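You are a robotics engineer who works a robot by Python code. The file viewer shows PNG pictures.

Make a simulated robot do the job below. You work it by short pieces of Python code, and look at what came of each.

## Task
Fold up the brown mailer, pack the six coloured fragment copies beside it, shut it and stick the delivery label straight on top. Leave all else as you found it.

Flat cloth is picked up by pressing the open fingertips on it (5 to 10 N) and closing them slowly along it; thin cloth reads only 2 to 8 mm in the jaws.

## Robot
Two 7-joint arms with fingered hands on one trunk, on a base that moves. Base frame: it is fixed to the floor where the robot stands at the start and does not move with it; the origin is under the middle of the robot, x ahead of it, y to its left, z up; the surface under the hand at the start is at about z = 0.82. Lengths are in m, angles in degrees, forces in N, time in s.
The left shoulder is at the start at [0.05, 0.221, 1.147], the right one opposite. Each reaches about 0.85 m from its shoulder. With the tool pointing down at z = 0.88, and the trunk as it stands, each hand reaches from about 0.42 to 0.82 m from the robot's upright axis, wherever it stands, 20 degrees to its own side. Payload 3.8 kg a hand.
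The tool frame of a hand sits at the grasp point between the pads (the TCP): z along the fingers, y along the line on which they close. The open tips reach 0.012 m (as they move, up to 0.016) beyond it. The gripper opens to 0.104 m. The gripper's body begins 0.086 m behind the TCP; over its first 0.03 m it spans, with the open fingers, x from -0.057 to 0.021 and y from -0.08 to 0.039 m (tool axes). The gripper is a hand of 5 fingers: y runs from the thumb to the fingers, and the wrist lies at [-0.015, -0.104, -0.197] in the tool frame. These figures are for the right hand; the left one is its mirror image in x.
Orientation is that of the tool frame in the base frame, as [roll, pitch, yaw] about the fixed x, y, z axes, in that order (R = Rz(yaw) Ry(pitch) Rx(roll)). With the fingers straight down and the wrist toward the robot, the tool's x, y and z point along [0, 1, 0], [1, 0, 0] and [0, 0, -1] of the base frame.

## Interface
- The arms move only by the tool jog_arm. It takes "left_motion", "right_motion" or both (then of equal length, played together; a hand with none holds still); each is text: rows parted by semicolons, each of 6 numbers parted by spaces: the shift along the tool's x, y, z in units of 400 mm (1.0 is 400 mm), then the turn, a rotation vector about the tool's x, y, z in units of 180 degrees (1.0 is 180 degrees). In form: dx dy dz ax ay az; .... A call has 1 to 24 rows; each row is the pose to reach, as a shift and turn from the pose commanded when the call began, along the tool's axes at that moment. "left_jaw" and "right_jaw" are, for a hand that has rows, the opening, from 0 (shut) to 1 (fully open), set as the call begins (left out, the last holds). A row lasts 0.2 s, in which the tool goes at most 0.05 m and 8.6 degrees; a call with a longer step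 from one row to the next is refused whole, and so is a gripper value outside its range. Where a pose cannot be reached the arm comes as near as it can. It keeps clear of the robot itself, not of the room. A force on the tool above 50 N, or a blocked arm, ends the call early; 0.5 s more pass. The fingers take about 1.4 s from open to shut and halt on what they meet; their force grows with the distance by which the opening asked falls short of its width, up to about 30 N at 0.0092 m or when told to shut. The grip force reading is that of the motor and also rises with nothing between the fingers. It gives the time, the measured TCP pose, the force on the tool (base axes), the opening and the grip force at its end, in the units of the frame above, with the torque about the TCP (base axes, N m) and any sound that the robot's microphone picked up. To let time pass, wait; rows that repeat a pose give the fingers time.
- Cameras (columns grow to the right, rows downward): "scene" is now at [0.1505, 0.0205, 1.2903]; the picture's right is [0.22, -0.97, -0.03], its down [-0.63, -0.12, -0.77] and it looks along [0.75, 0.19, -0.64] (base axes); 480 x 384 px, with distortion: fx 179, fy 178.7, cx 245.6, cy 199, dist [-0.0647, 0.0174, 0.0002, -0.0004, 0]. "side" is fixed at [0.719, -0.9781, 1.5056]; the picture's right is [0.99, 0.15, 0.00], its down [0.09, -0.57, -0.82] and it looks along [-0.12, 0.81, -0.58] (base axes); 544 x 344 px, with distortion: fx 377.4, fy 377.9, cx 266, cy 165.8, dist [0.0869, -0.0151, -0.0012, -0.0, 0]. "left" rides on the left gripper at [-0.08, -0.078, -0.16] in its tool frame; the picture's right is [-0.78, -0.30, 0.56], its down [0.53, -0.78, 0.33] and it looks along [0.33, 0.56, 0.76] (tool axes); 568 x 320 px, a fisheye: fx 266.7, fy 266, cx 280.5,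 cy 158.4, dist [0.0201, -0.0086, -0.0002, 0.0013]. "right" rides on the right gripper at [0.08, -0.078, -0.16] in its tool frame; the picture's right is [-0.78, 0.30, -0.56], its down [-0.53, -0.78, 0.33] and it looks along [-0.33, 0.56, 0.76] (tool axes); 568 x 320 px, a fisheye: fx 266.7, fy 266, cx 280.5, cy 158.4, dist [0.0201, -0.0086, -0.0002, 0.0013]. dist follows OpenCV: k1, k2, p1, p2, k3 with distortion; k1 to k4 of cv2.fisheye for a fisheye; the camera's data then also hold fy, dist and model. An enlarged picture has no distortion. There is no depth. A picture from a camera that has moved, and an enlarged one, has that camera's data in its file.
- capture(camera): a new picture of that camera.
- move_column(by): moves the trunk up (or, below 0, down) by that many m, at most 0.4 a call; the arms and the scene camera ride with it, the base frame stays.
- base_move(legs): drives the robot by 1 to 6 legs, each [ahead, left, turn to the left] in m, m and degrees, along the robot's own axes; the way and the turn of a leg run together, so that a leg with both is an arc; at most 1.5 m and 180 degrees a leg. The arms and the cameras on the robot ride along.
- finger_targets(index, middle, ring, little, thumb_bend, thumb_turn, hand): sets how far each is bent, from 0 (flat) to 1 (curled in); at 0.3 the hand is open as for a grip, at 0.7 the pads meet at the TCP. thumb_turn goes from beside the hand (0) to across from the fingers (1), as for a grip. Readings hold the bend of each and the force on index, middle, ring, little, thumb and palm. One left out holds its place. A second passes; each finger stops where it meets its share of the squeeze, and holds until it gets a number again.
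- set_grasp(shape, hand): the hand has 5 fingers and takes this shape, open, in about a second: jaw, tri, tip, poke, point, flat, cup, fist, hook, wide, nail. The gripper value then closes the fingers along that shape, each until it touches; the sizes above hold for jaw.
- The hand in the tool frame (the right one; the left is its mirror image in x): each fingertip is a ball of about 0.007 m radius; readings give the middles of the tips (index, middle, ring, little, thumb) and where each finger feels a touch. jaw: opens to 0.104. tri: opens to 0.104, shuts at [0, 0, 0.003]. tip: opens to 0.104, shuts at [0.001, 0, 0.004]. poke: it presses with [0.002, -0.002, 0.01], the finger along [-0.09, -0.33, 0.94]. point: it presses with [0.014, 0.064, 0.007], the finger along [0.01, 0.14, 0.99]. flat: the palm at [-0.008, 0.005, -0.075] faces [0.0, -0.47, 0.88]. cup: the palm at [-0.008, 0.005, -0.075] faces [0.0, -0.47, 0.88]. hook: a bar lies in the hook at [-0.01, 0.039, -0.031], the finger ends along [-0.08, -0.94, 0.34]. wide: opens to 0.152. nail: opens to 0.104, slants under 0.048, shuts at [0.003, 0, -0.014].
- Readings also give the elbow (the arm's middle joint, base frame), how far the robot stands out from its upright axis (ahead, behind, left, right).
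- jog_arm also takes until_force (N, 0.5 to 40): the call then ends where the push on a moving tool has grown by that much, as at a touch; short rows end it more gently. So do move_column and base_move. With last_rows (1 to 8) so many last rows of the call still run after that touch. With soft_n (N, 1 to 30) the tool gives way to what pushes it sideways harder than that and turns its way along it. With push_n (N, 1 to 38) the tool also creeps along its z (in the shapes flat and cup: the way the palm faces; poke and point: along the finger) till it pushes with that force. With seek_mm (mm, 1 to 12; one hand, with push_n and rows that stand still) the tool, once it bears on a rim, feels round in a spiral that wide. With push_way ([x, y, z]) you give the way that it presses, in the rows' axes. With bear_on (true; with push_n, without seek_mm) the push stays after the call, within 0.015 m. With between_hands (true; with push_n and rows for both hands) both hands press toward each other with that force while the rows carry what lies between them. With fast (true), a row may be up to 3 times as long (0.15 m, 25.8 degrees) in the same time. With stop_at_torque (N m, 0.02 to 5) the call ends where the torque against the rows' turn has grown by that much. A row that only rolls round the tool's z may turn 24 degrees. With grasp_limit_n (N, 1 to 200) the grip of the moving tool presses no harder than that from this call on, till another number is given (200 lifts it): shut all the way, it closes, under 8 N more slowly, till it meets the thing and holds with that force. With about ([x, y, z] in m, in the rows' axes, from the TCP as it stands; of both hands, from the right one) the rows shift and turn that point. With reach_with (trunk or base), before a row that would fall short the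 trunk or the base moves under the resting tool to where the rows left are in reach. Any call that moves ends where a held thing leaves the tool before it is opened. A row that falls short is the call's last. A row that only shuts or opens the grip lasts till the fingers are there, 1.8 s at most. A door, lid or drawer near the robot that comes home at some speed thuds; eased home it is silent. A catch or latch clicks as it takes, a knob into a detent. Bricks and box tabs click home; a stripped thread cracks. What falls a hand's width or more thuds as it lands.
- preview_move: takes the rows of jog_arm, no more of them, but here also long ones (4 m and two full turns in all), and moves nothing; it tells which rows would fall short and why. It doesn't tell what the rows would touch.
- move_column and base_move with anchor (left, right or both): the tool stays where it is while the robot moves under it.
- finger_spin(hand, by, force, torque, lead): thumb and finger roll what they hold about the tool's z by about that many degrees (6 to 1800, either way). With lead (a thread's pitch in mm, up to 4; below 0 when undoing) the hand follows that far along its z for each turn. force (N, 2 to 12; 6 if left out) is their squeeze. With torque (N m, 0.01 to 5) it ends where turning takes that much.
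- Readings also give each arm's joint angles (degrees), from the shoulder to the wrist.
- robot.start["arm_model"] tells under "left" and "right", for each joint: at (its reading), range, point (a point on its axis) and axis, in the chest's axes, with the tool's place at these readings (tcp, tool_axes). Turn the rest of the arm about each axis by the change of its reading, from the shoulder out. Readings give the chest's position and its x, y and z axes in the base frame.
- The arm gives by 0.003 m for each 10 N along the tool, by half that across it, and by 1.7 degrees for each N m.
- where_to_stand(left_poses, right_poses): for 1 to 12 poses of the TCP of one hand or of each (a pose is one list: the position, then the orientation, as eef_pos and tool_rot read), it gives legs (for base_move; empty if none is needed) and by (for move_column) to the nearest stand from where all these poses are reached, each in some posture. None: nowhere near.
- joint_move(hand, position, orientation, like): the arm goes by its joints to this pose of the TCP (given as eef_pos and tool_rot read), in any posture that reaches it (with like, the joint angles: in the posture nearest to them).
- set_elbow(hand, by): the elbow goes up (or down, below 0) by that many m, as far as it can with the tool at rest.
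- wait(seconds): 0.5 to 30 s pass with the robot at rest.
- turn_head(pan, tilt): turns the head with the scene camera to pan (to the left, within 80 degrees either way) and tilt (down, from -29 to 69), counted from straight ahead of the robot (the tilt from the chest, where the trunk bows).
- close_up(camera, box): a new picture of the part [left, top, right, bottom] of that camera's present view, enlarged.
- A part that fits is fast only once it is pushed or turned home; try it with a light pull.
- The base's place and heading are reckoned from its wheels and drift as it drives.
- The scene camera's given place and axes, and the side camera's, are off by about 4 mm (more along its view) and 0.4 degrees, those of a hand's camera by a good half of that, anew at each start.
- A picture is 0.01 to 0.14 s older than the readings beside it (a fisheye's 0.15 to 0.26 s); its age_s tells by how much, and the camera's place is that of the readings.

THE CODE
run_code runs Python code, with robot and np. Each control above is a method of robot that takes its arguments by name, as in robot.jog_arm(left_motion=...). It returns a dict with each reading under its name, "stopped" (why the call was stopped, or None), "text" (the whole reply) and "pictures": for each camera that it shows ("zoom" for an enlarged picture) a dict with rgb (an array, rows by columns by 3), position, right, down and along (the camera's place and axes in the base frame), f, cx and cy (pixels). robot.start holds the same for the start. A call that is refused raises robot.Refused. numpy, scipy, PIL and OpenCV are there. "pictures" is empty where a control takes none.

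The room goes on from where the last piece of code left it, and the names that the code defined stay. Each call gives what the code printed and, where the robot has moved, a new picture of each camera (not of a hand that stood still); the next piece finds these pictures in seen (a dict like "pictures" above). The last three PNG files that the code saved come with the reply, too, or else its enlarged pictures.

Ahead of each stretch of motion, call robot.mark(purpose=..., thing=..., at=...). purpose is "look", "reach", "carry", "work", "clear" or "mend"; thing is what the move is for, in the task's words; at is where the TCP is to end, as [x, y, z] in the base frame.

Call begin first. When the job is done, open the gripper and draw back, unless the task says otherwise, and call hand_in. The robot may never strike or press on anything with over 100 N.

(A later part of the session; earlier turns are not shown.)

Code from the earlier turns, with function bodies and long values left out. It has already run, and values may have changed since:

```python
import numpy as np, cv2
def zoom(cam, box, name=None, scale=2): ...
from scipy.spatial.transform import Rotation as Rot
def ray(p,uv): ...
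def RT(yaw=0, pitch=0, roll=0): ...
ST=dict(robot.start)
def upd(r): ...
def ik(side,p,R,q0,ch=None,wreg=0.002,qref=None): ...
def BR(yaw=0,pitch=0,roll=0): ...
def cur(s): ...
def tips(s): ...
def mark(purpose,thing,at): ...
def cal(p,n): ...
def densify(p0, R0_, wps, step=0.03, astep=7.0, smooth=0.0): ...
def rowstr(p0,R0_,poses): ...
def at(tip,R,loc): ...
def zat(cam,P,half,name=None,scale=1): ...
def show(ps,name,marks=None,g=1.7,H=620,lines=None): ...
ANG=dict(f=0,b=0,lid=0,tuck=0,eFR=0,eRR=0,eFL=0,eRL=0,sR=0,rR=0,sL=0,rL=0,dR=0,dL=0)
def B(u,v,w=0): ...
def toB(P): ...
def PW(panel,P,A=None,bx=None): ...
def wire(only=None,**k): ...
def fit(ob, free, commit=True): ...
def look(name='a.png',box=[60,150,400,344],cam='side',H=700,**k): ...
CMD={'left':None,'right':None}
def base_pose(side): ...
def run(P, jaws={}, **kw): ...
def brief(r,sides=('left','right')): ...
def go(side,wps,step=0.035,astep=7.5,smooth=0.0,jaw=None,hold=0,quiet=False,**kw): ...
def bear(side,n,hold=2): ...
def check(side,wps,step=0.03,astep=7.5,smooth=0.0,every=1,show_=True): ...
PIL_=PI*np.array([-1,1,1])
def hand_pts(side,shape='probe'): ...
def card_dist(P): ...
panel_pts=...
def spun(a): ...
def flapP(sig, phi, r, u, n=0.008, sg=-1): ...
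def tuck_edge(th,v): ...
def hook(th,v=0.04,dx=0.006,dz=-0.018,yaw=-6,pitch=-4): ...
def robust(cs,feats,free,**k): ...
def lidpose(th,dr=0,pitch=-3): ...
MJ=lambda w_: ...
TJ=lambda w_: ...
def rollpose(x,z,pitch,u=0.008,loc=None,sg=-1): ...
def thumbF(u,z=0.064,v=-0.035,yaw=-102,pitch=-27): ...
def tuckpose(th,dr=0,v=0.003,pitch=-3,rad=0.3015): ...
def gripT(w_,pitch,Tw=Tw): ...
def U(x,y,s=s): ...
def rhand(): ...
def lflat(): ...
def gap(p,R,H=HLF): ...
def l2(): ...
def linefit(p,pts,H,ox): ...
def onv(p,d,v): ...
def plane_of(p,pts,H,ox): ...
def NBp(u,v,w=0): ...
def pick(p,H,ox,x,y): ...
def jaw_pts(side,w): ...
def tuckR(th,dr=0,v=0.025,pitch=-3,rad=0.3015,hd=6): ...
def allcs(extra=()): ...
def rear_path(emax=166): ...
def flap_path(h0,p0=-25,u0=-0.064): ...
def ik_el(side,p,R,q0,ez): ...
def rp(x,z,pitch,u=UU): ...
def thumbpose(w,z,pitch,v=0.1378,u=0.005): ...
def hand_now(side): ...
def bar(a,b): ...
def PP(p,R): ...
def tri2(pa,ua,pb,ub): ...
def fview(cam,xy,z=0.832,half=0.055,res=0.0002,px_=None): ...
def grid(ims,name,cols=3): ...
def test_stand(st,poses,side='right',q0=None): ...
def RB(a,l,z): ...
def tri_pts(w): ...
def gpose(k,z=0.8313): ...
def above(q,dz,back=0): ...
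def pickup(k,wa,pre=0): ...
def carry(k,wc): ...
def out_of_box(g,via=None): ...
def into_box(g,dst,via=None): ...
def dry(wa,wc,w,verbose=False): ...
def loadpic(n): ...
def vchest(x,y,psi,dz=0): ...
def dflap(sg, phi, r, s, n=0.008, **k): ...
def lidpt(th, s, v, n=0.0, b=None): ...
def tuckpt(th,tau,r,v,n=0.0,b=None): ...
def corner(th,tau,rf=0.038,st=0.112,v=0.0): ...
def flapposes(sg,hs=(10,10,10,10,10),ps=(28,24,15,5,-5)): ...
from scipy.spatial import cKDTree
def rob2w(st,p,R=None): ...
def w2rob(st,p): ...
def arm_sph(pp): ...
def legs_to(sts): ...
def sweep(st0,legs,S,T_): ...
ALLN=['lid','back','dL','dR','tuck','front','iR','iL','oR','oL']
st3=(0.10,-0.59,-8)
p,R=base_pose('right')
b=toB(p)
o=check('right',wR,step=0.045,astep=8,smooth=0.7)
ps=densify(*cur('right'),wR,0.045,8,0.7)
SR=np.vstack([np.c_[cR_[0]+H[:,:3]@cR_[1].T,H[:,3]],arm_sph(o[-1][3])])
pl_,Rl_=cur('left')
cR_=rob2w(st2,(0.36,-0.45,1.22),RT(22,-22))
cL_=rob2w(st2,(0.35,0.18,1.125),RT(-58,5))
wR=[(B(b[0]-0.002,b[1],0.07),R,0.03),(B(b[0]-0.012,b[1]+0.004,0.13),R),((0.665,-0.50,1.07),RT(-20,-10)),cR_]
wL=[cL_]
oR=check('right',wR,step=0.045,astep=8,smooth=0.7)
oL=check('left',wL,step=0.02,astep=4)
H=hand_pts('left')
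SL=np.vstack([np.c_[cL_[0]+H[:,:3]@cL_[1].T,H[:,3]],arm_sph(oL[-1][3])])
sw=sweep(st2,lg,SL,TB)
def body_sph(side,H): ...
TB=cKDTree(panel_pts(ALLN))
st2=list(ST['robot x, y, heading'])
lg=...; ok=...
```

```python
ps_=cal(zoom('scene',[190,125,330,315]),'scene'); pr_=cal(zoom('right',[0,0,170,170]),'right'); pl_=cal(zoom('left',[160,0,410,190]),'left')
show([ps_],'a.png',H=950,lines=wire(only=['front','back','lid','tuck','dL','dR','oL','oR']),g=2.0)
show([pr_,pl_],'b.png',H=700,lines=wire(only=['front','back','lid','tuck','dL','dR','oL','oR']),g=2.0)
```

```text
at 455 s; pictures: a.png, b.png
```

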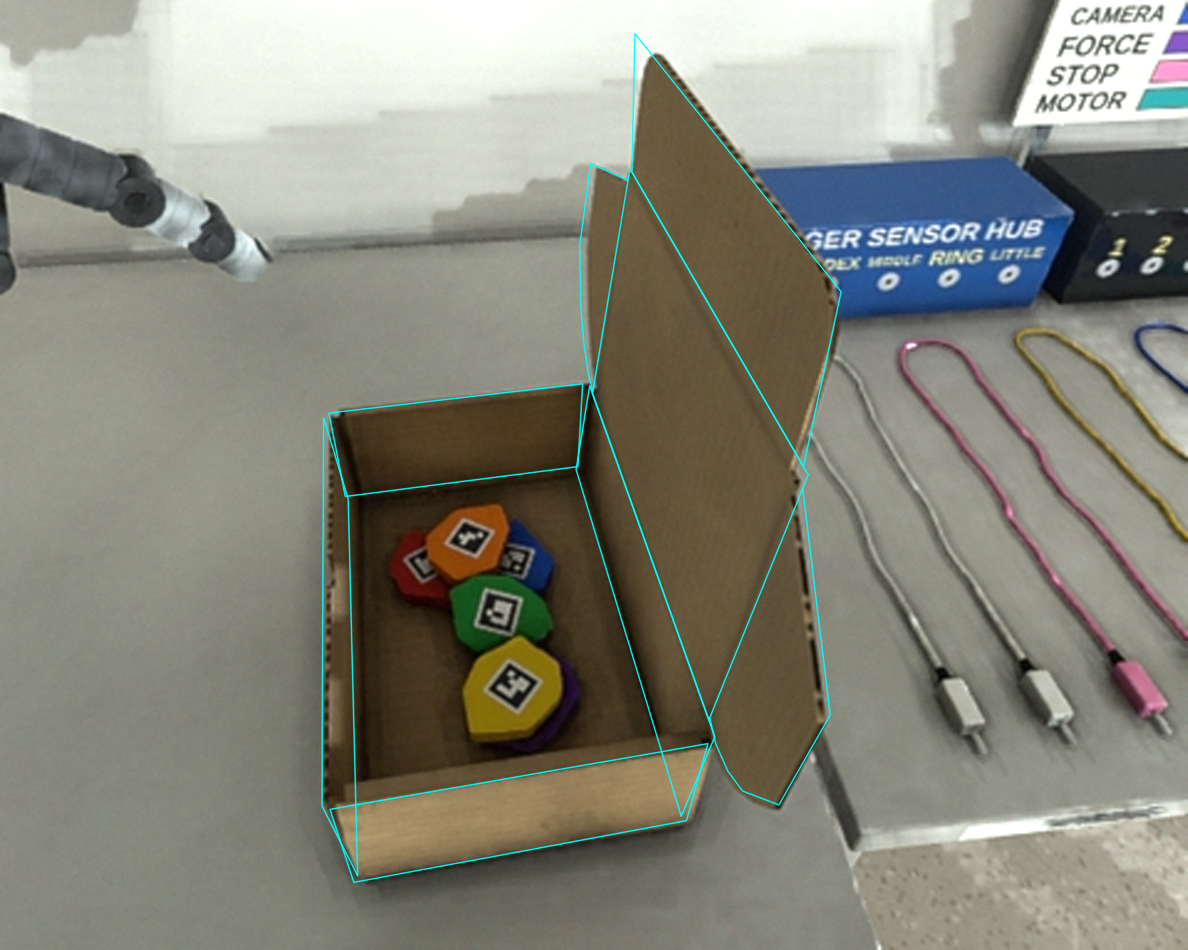

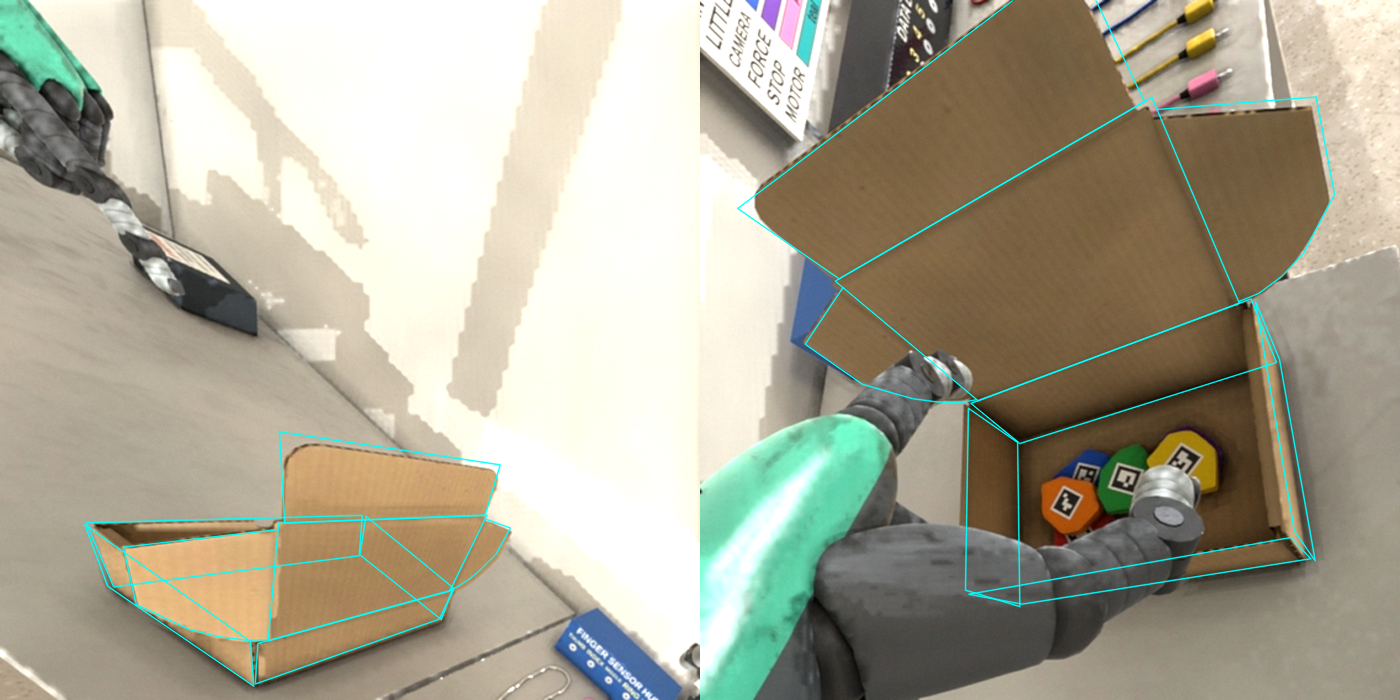

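```python
ob=[(ps_,pick(ps_,950,0,*uv),pn,P) for uv,pn,P in [((798,468),'lid',(0.332,-0.118)),((822,720),'dR',(0.3,-0.19)),((778,806),'dR',(0.239,-0.19)),((596,166),'dL',(0.3,0.19)),((633,172),'lid',(0.332,0.118)),((327,803),'front',(-0.165,-0.1263)),((329,421),'front',(-0.165,0.1263)),((357,880),'oR',(-0.086,-0.129)),((690,820),'oR',(0.086,-0.129))]]
ob+=[(pr_,pick(pr_,700,0,*uv),pn,P) for uv,pn,P in [((277,522),'lid',(0.332,-0.118)),((124,548),'dR',(0.3,-0.19)),((255,686),'oR',(0.086,-0.129)),((486,517),'lid',(0.332,0.118)),((510,528),'dL',(0.3,0.19))]]
ob+=[(pl_,pick(pl_,700,700,*uv),pn,P) for uv,pn,P in [((1147,106),'lid',(0.332,-0.118)),((1311,107),'dR',(0.3,-0.19)),((1333,197),'dR',(0.239,-0.19)),((838,279),'lid',(0.332,0.118)),((805,345),'dL',(0.3,0.19))]]
fit(ob,['x','y','yaw','b','dR','dL','f'])
# tuck's top edge
def tuck_angle(p,uvs):
    out=[]
    for uv in uvs:
        d=ray(p,uv)[0]; best=[]
        for t in np.arange(-15,140,0.25):
            E=PW('tuck',np.array([(0.408,-0.1),(0.408,0.1)]),dict(ANG,tuck=t)); n=np.cross(E[1]-E[0],d); best.append((abs((E[0]-p['position'])@n)/np.linalg.norm(n),t))
        out.append(min(best)[1])
    return out
print(tuck_angle(ps_,[pick(ps_,950,0,700,105),pick(ps_,950,0,790,222)]),tuck_angle(pl_,[pick(pl_,700,700,850,112),pick(pl_,700,700,960,32)]))
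print(ST['left_fingertips'],ST['right_fingertips'],ST['left_elbow'],ST['right_elbow'])
```

```text
fit {'c': array([ 0.5694, -0.6392,  0.8222]), 'yaw': -89.14, 'pitch': 0.0, 'roll': 0.0} {'b': 86.2, 'dR': 12.7, 'dL': 1.0, 'f': 86.2} res [3.3 1.6 1.1 3.1 2.6 0.6 3.6 0.5 0.4 0.3 2.3 0.8 3.4 0.8 4.  3.4 0.8 2.2 2.2]
[np.float64(5.0), np.float64(5.75)] [np.float64(1.25), np.float64(3.5)]
[[-0.0116, 0.096, -0.0252], [0.009, -0.0115, -0.0488], [0.0243, -0.0136, -0.0544], [0.035, -0.013, -0.0592], [-0.0574, 0.0078, -0.0201]] [[0.0062, 0.0584, 0.0031], [-0.0118, 0.0585, 0.005], [-0.0289, 0.059, -0.0001], [-0.0433, 0.0567, -0.0185], [-0.0006, -0.0595, 0.0022]] [0.3146, -0.1157, 1.1971] [-0.006, -1.0759, 1.1532]
at 455 s; pictures: none, as the robot has not moved
```

```python
ANG['tuck']=4; th0=180-ANG['b']
pl0,Rl0=cur('left'); Hn=hand_now('left'); HP=np.c_[(Hn[:,:3]-pl0)@Rl0,Hn[:,3]]
HP=np.vstack([HP,[(-0.0574,0.008,-0.02,.009),(-0.053,-0.012,-0.04,.011),(-0.045,-0.03,-0.06,.014),(-0.03,-0.04,-0.09,.02),(-0.01,0.033,-0.032,.01),(0.010,0.033,-0.032,.01),(0.028,0.03,-0.036,.01),(0.046,0.018,-0.048,.009),(-0.05,-0.085,-0.17,.015)]])
HP=np.delete(HP,-5,0); HP[:6,:3]=np.linspace([-0.008,0.028,-0.075],PIL_,6); HP[:6,3]=np.linspace(.011,.007,6)
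VP=-0.02
PIN=(tuckpt(th0,ANG['tuck'],0.054,VP),BR(186,0))
H=jaw_pts('right',0.002); qR,_,_,ppR=ik('right',*PIN,[85,21,-35,78,97,-113,-47]); RHs=np.vstack([np.c_[PIN[0]+H[:,:3]@PIN[1].T,H[:,3]],arm_sph(ppR)])
def evalL(p_,R_,sg,phi,q0,done={}):
    P=p_+HP[:,:3]@R_.T; nm='dL' if sg>0 else 'dR'
    g=(np.linalg.norm(P[:,None]-RHs[None,:,:3],axis=2)-HP[:,3][:,None]-RHs[:,3][None]).min()
    o=(cKDTree(panel_pts(['lid','tuck','dR' if sg>0 else 'dL'],**done)).query(P)[0]-HP[:,3]).min()
    d=cKDTree(panel_pts([nm],**{nm:phi})).query(P)[0]-HP[:,3]
    q,e,er,pp=ik('left',p_,R_,q0)
    return q,'R %.3f pan %.3f flap idx %.3f rest %.3f(%d) ik %.4f'%(g,o,d[:6].min(),d[6:].min(),6+d[6:].argmin(),e)+str(np.round(q).astype(int).tolist())+str(np.round(pp[3],2))
def fp(sg,ph,h,p,r=0.05,s=0.118,roll=0): return at(dflap(sg,ph,r,s),BR(h,p,roll),PIL_)
q=ST['left_joint angles']
print('near')
for ph,pa,h,p in [(-32,12,25,16),(0,25,28,16),(45,50,32,13),(90,90,32,8),(130,130,26,3),(160,160,20,-2)]:
    q,t=evalL(*fp(-1,ph,h,p),-1,pa,q); print(ph,t)
print('far')
for ph,pa,h,p in [(-36,1,25,12),(0,20,18,12),(45,50,8,10),(90,90,-8,4),(130,130,-8,-4),(160,160,0,-10)]:
    q,t=evalL(*fp(1,ph,h,p),1,pa,q,dict(dR=92)); print(ph,t)
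wR=[((0.50,-0.90,1.215),RT(62,-16)),(PIN[0]+[0,0,0.06],BR(184,-6)),(*PIN,0.022)]
o=check('right',wR,step=0.04,astep=8,smooth=0.7); print(np.round(o[-1][0]),np.round(o[-1][3][3],3))
```

```text
near
-32 R 0.093 pan 0.036 flap idx 0.009 rest 0.010(41) ik 0.0000[123, 26, -92, 127, 99, -69, 47][ 0.45 -0.31  1.26]
0 R 0.118 pan 0.044 flap idx 0.007 rest 0.015(41) ik 0.0000[125, 30, -91, 133, 99, -70, 52][ 0.44 -0.29  1.27]
45 R 0.138 pan 0.044 flap idx 0.003 rest 0.028(41) ik 0.0000[126, 40, -92, 141, 97, -69, 55][ 0.42 -0.24  1.26]
90 R 0.130 pan 0.044 flap idx 0.002 rest 0.038(41) ik 0.0069[131, 48, -100, 142, 94, -62, 47][ 0.4  -0.21  1.26]
130 R 0.106 pan 0.037 flap idx 0.002 rest 0.052(41) ik 0.0000[126, 54, -103, 140, 89, -55, 34][ 0.39 -0.18  1.23]
160 R 0.089 pan 0.019 flap idx 0.002 rest 0.062(41) ik 0.0000[122, 54, -105, 135, 88, -47, 24][ 0.4  -0.19  1.22]
far
-36 R 0.006 pan 0.011 flap idx -0.004 rest 0.017(41) ik 0.0000[111, 17, -97, 66, 106, -68, -8][ 0.47 -0.36  1.21]
0 R 0.053 pan 0.038 flap idx -0.006 rest 0.024(41) ik 0.0000[109, 18, -94, 59, 109, -72, -23][ 0.48 -0.36  1.2 ]
45 R 0.112 pan 0.044 flap idx -0.003 rest 0.029(41) ik 0.0000[107, 23, -91, 58, 113, -75, -39][ 0.47 -0.33  1.19]
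90 R 0.141 pan 0.044 flap idx 0.002 rest 0.044(41) ik 0.0000[103, 25, -86, 56, 118, -80, -59][ 0.47 -0.32  1.17]
130 R 0.120 pan 0.037 flap idx 0.002 rest 0.061(41) ik 0.0000[98, 34, -84, 71, 121, -71, -56][ 0.46 -0.28  1.15]
160 R 0.102 pan 0.019 flap idx 0.002 rest 0.065(41) ik 0.0000[95, 42, -84, 87, 119, -57, -45][ 0.45 -0.24  1.14]
right 14 rows; max err 0.0 0.0 qmin [103.  40. -69.  84. 124. -93. -48.] qmax [106. 109. -56. 109. 131. -75. -20.]
  preview: every row is in reach | right fingertips at the last pose, as now bent (base frame): [[0.538, -0.683, 1.121], [0.555, -0.68, 1.12], [0.571, -0.678, 1.124], [0.587, -0.678, 1.143], [0.558, -0.798, 1.122]]
[103.  40. -69.  88. 124. -92. -48.] [ 0.337 -1.016  1.18 ]
at 455 s; pictures: scene, side
```

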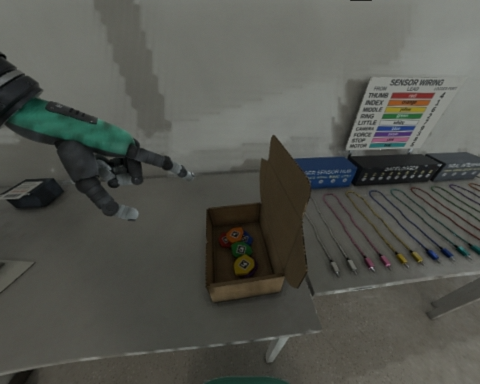

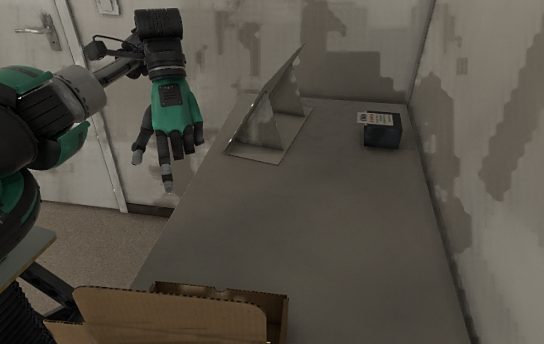

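```python
VP=-0.035
PIN=(tuckpt(th0,ANG['tuck'],0.054,VP),BR(186,0))
H=jaw_pts('right',0.002); qR,_,_,ppR=ik('right',*PIN,[103,40,-69,88,124,-92,-48]); RHs=np.vstack([np.c_[PIN[0]+H[:,:3]@PIN[1].T,H[:,3]],arm_sph(ppR)])
q=ST['left_joint angles']
NEAR=[(-22,12,16,16),(0,25,16,16),(45,50,16,13),(90,90,16,8),(130,130,14,3),(160,160,12,-2)]
FAR=[(-40,1,16,14),(0,20,12,14),(45,50,4,10),(90,90,-4,4),(130,130,-4,-4),(160,160,0,-10)]
for ph,pa,h,p in NEAR: q,t=evalL(*fp(-1,ph,h,p),-1,pa,q); print(ph,t)
for ph,pa,h,p in FAR: q,t=evalL(*fp(1,ph,h,p,r=0.055 if ph<0 else 0.05),1,pa,q,dict(dR=92)); print(ph,t)
FD=(PIL_-np.array([-0.008,0.028,-0.075])); FD/=np.linalg.norm(FD)
def back(q_,d,up=0): return (q_[0]-d*(q_[1]@FD)+[0,0,up],q_[1])
n0=fp(-1,-22,16,16); preL=back(n0,0.055,0.008)
wR=[((0.49,-0.90,1.215),RT(62,-16)),(PIN[0]+[0,0,0.062],BR(184,-6)),(*PIN,0.022)]
oR=check('right',wR,step=0.04,astep=8,smooth=0.7); oL=check('left',[preL],step=0.02)
print(evalL(*preL,-1,12,oL[-1][0])[1])
if max(x[1] for x in oR+oL)<0.002:
    mark('reach','tuck flap of the mailer',PIN[0])
    PR=densify(*cur('right'),wR,0.04,8,0.7); PL=densify(*cur('left'),[preL],0.016,3)
    r=run({'right':PR,'left':PL},{'right':0.42}); brief(r); print(len(PR),len(PL),np.round(toB(tips('right')),3),np.round((cur('right')[0]-PIN[0])*1000,1))
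    show([cal(zoom('scene',[190,90,360,315]),'scene'),zat('right',PIN[0],110)],'a.png',H=700,lines=wire(only=['front','back','lid','tuck','dL','dR','oL','oR']),g=2.0)
```

```text
-22 R 0.074 pan 0.036 flap idx 0.006 rest 0.018(41) ik 0.0000[122, 30, -92, 127, 101, -68, 34][ 0.45 -0.3   1.25]
0 R 0.089 pan 0.044 flap idx 0.003 rest 0.020(41) ik 0.0000[122, 33, -91, 131, 102, -69, 34][ 0.44 -0.28  1.25]
45 R 0.108 pan 0.044 flap idx -0.000 rest 0.029(41) ik 0.0000[121, 45, -91, 137, 101, -67, 30][ 0.42 -0.23  1.24]
90 R 0.115 pan 0.044 flap idx 0.002 rest 0.034(41) ik 0.0000[118, 54, -92, 138, 98, -63, 21][ 0.4  -0.19  1.21]
130 R 0.096 pan 0.037 flap idx 0.002 rest 0.047(41) ik 0.0000[114, 56, -94, 134, 96, -58, 12][ 0.4  -0.18  1.2 ]
160 R 0.081 pan 0.019 flap idx 0.002 rest 0.059(41) ik 0.0000[110, 55, -94, 130, 95, -51, 7][ 0.41 -0.18  1.19]
-40 R 0.026 pan 0.018 flap idx 0.001 rest 0.011(41) ik 0.0000[108, 11, -91, 53, 106, -75, -23][ 0.48 -0.39  1.2 ]
0 R 0.070 pan 0.040 flap idx -0.005 rest 0.021(41) ik 0.0000[107, 13, -90, 49, 107, -78, -33][ 0.48 -0.38  1.19]
45 R 0.127 pan 0.044 flap idx -0.002 rest 0.029(41) ik 0.0000[105, 20, -87, 52, 110, -79, -45][ 0.48 -0.35  1.18]
90 R 0.150 pan 0.044 flap idx 0.002 rest 0.042(41) ik 0.0000[101, 28, -83, 62, 114, -78, -52][ 0.47 -0.31  1.16]
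130 R 0.128 pan 0.037 flap idx 0.002 rest 0.059(41) ik 0.0000[96, 37, -81, 76, 117, -69, -50][ 0.46 -0.26  1.14]
160 R 0.112 pan 0.019 flap idx 0.002 rest 0.065(41) ik 0.0000[92, 42, -80, 87, 116, -59, -44][ 0.45 -0.24  1.13]
right 14 rows; max err 0.0 0.0 qmin [103.  42. -68.  87. 124. -93. -47.] qmax [107. 109. -56. 109. 132. -75. -20.]
  preview: every row is in reach | right fingertips at the last pose, as now bent (base frame): [[0.523, -0.683, 1.121], [0.54, -0.68, 1.12], [0.556, -0.678, 1.124], [0.572, -0.678, 1.143], [0.543, -0.798, 1.122]]
left 11 rows; max err 0.0 0.0 qmin [125.  36. -87. 129. 111. -79.   2.] qmax [127.  73. -82. 132. 117. -73.  30.]
  preview: every row is in reach | left fingertips at the last pose, as now bent (base frame): [[0.401, -0.734, 1.073], [0.394, -0.635, 1.126], [0.407, -0.63, 1.131], [0.419, -0.629, 1.136], [0.333, -0.665, 1.092]]
R 0.080 pan 0.044 flap idx 0.017 rest 0.067(41) ik 0.0000[127, 36, -87, 129, 111, -73, 30][ 0.43 -0.26  1.27]
t 457.9 stopped None
  left [0.3852, -0.6354, 1.0768] [-164.1, 0.0, 16.8] F [0.4, -0.6, -0.3] w 0.0841 g 0.0 ff [0.1, 0.1, 0.0, 0.0, 0.1, 0.1] q [128, 36, -86, 129, 112, -73, 30]
  right [0.5374, -0.7386, 1.1247] [-179.7, 0.1, -173.2] F [0.7, 1.0, 0.7] w 0.0437 g 0.0 ff [0.0, 0.0, 0.0, 0.0, 0.1, 0.0] q [104, 42, -68, 92, 124, -91, -46]
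14 13 [[ 0.071 -0.043  0.298]
 [ 0.071 -0.025  0.299]
 [ 0.067 -0.01   0.302]
 [ 0.062  0.005  0.314]
 [ 0.129 -0.03   0.299]] [1.5 1.1 1. ]
at 458 s; pictures: scene, right, left, side, a.png
```

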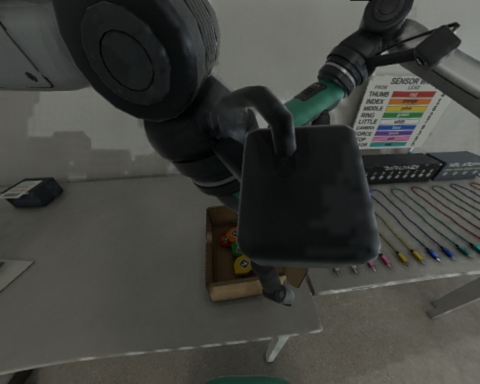

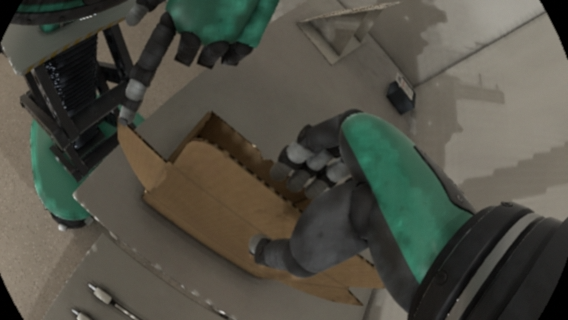

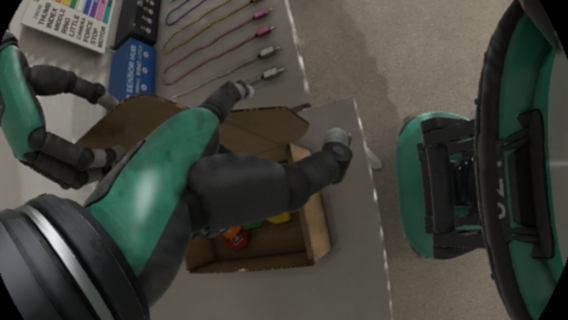

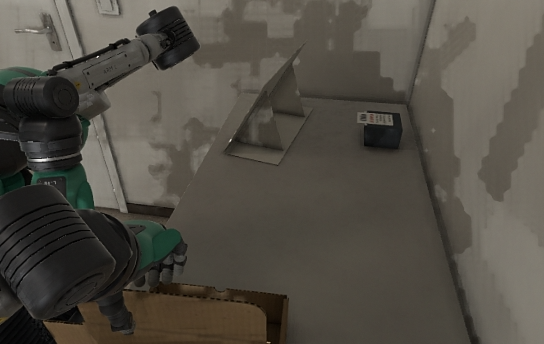

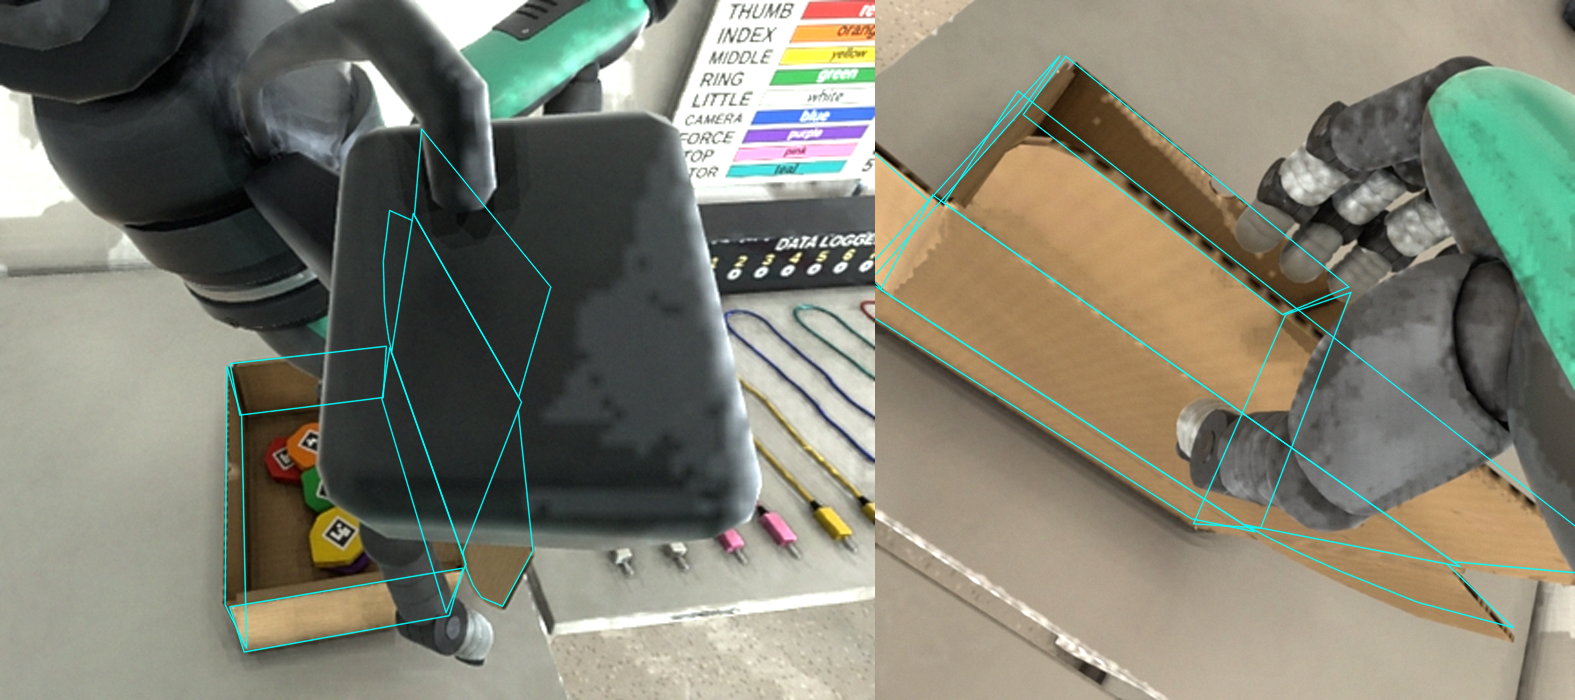

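```python
mark('work','mailer lid, held by its tuck flap',PIN[0])
r=go('right',[PIN],jaw=0.0,hold=2,grasp_limit_n=20)
r=bear('right',8,hold=2)
print(np.round(toB(tips('right')),3))
show([cal(zoom('scene',[190,150,330,315]),'scene'),cal(zoom('right',[90,80,400,310]),'right')],'a.png',H=640,lines=wire(only=['front','back','lid','tuck','dL','dR','oL','oR']),g=2.0)
```

```text
t 459.7 stopped None
  right [0.5344, -0.7411, 1.1248] [179.7, 0.1, -173.1] F [-0.2, 0.2, 1.7] w 0.0 g 10.2 ff [1.5, 0.4, 0.0, 0.0, 1.8, 0.1] q [103, 43, -68, 93, 124, -91, -46]
  > left_mean force: [0.07, 0.04, -0.02]
  > right_mean force: [0.17, 0.03, -0.06]
  > right_touch: [[0.0069, 0.0, 0.0051], [-0.0099, -0.0021, 0.0052], -, -, [-0.0003, -0.0044, 0.0026]]
   err mm [-1.5 -1.4  1.1] rows 3
t 460.5 stopped None
  right [0.5353, -0.7406, 1.1226] [179.5, 0.4, -173.4] F [3.1, -0.2, 9.4] w 0.0 g 19.9 ff [18.6, 2.9, 2.5, 0.0, 23.7, 0.1] q [103, 43, -68, 93, 124, -90, -46]
  > left_mean force: [-0.14, 0.22, 0.12]
  > right_mean force: [1.99, -0.12, 5.31]
  > right_still pressing with: 8
  > right_touch: [[0.0129, 0.0001, 0.004], [-0.0104, -0.0032, 0.0031], [-0.0272, -0.0056, 0.0002], -, [0.0029, -0.0039, 0.0034]]
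   err mm [ 0.9  0.5 -2.2] rows 3
[[ 0.098 -0.048  0.297]
 [ 0.098 -0.025  0.297]
 [ 0.098 -0.008  0.301]
 [ 0.095  0.005  0.313]
 [ 0.11  -0.038  0.297]]
at 461 s; pictures: scene, right, side, a.png
```

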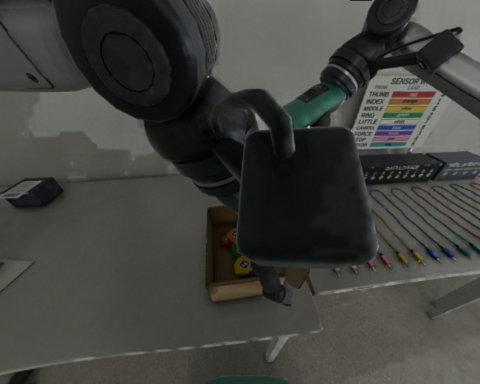

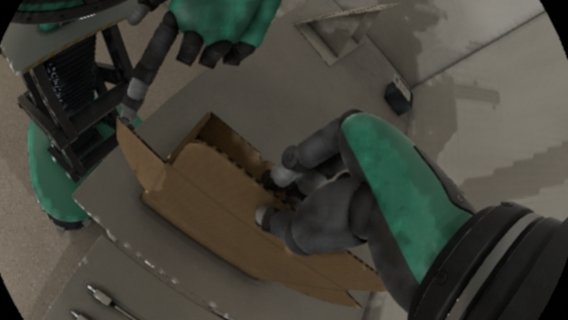

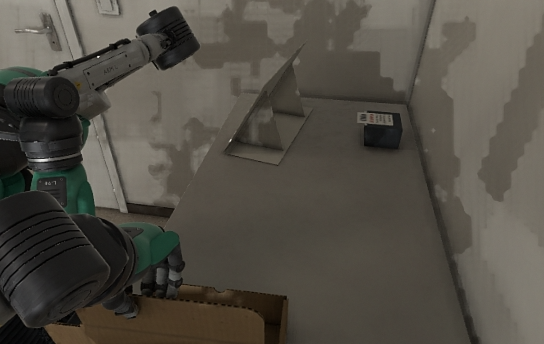

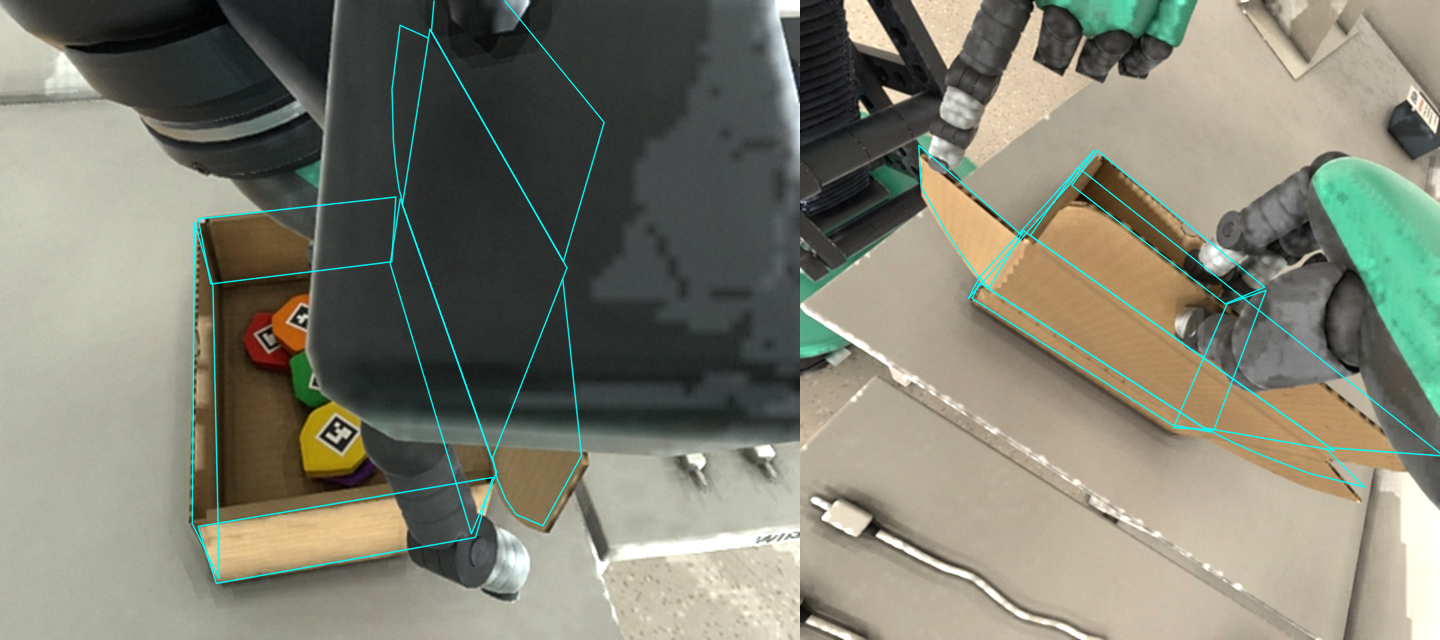

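```python
ANG['b']=85.7; th0=180-ANG['b']
def arc(sg,keys,n=18):
    K=np.array(keys,float); out=[]
    for a,b_ in zip(K[:-1],K[1:]):
        m=max(1,int(round(abs(b_[0]-a[0])/n)))
        for t in np.arange(1,m+1)/m:
            ph,h,p,r_,s_=a+(b_-a)*t; out.append(fp(sg,ph,h,p,r_,s_))
    return out
kn=[(-24,16,16,0.052,0.118),(0,16,16,0.052,0.118),(45,14,13,0.052,0.116),(90,14,8,0.05,0.114),(130,13,3,0.05,0.112),(161,12,-2,0.05,0.112)]
ko=[kn[-1],(125,12,-2,0.056,0.112),(95,12,-2,0.064,0.114),(80,12,-2,0.085,0.12)]
PL=densify(*cur('left'),[fp(-1,*kn[0])],0.02)+arc(-1,kn,14)+[fp(-1,*kn[-1])]+arc(-1,ko,18)
print(len(PL),robot.preview_move(left_motion=rowstr(*cur('left'),PL))['text'][:300])
o=check('left',[(*p_,0.1) for p_ in PL],step=0.1,astep=20,show_=False)
pv=robot.preview_move(left_motion=rowstr(*cur('left'),PL))['text']
if pv.startswith('every row'):
    mark('work','near dust flap of the mailer',PL[-1][0])
    r=run({'left':PL}); brief(r); print(np.round((cur('left')[0]-PL[-1][0])*1000,1))
    ps_=cal(zoom('scene',[190,150,330,315]),'scene'); pr_=cal(zoom('right',[90,40,400,270]),'right')
    show([ps_,pr_],'a.png',H=640,lines=wire(only=['front','back','lid','tuck','dL','dR','oL','oR'],dR=90),g=2.0)
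```

```text
23 left hand would fall short: row 23 (row 23: joint 4 at its end (1 is at the shoulder); short by 0.018 m and 0.0 degrees; the last pose is in reach with the trunk moved by -0.1 m; with reach_with the robot looks for a place from which the rows are in reach)
left fingertips at the last pose, as now be
  preview: left hand would fall short: row 4 (row 4: joint 4 at its end (1 is at the shoulder); short by 0.017 m and 0.0 degrees; the last pose is in reach with the trunk moved by -0.1 m; with reach_with the robot looks for a place from which the rows are in reach) | left fingertips at the last pose, as now bent (base frame): [[0.427, -0.659, 1.03], [0.424, -0.549, 1.05], [0.437, -0.543, 1.055], [0.447, -0.541
at 461 s; pictures: scene, side
```

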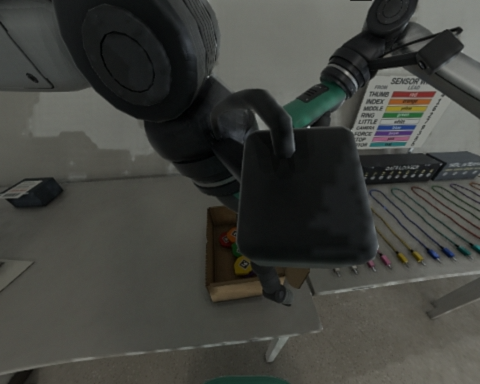

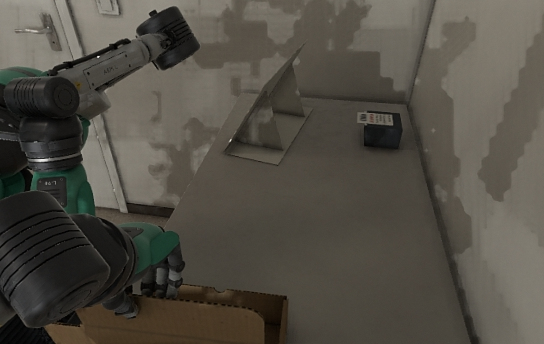

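```python
ko=[kn[-1],(125,8,0,0.055,0.114),(95,5,2,0.060,0.124),(80,3,4,0.066,0.148)]
PL=densify(*cur('left'),[fp(-1,*kn[0])],0.02)+arc(-1,kn,14)+[fp(-1,*kn[-1])]+arc(-1,ko,18)
pv=robot.preview_move(left_motion=rowstr(*cur('left'),PL))['text']; print(len(PL),pv[:200])
if pv.startswith('every row'):
    mark('work','near dust flap of the mailer',PL[-1][0])
    r=run({'left':PL}); brief(r); print(np.round((cur('left')[0]-PL[-1][0])*1000,1))
    ps_=cal(zoom('scene',[190,150,330,315]),'scene'); pr_=cal(zoom('right',[90,40,400,270]),'right')
    show([ps_,pr_],'a.png',H=640,lines=wire(only=['front','back','lid','tuck','dL','dR','oL','oR'],dR=90),g=2.0)
```

```text
23 every row is in reach
left fingertips at the last pose, as now bent (base frame): [[0.43, -0.68, 1.056], [0.445, -0.573, 1.088], [0.459, -0.57, 1.093], [0.47, -0.57, 1.098], [0.379, -0.595, 1.058]]
t 465.6 stopped None
  left [0.4336, -0.5809, 1.0375] [-176.1, -0.2, 3.9] F [0.0, 0.4, 0.5] w 0.084 g 0.1 ff [0.1, 0.0, 0.1, 0.0, 0.1, 0.0] q [119, 59, -91, 135, 110, -61, -2]
  right [0.534, -0.7407, 1.1218] [179.4, 0.5, -173.4] F [3.3, -1.4, 13.8] w 0.0 g 19.9 ff [15.2, 4.0, 1.3, 0.1, 20.6, 0.1] q [103, 44, -68, 94, 124, -90, -46]
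  > right_still pressing with: 8
  > right_touch: [[0.0043, 0.0018, 0.0045], [-0.009, -0.0003, 0.0038], [-0.0258, -0.004, -0.0008], -, [-0.0008, -0.0034, 0.002]]
[-3.2  0.6 -1.6]
at 466 s; pictures: scene, left, side, a.png
```

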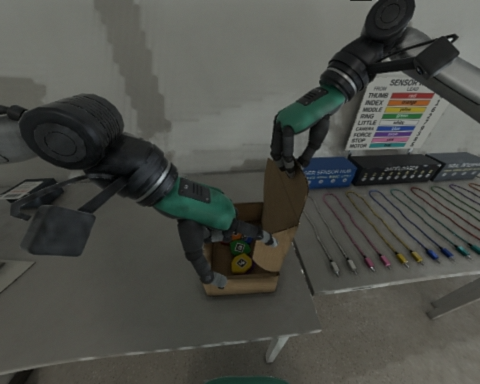

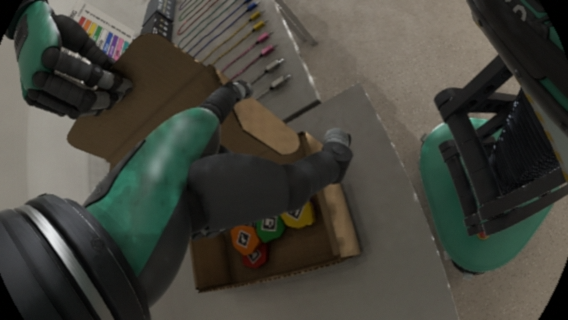

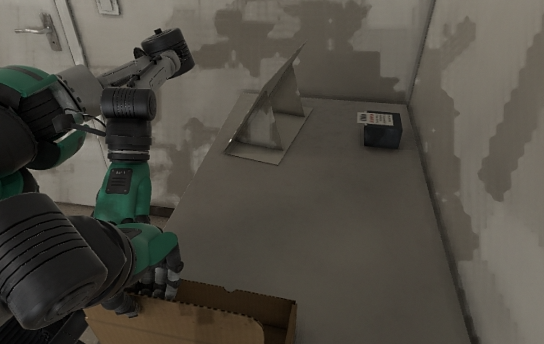

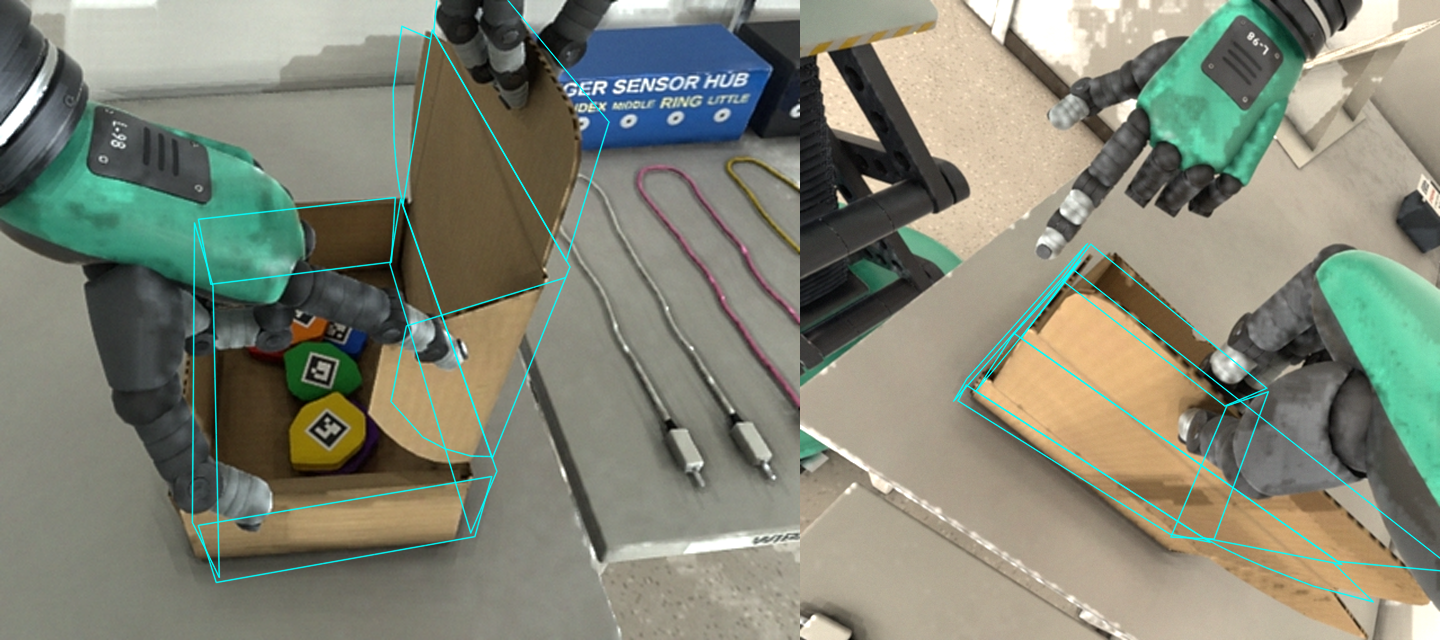

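```python
ps_=cal(zoom('scene',[195,150,325,305]),'scene'); pl_=cal(zoom('left',[50,20,380,310]),'left')
show([ps_],'a.png',H=900,g=2.2); show([pl_],'b.png',H=900,g=2.2)
```

```text
at 466 s; pictures: a.png, b.png
```

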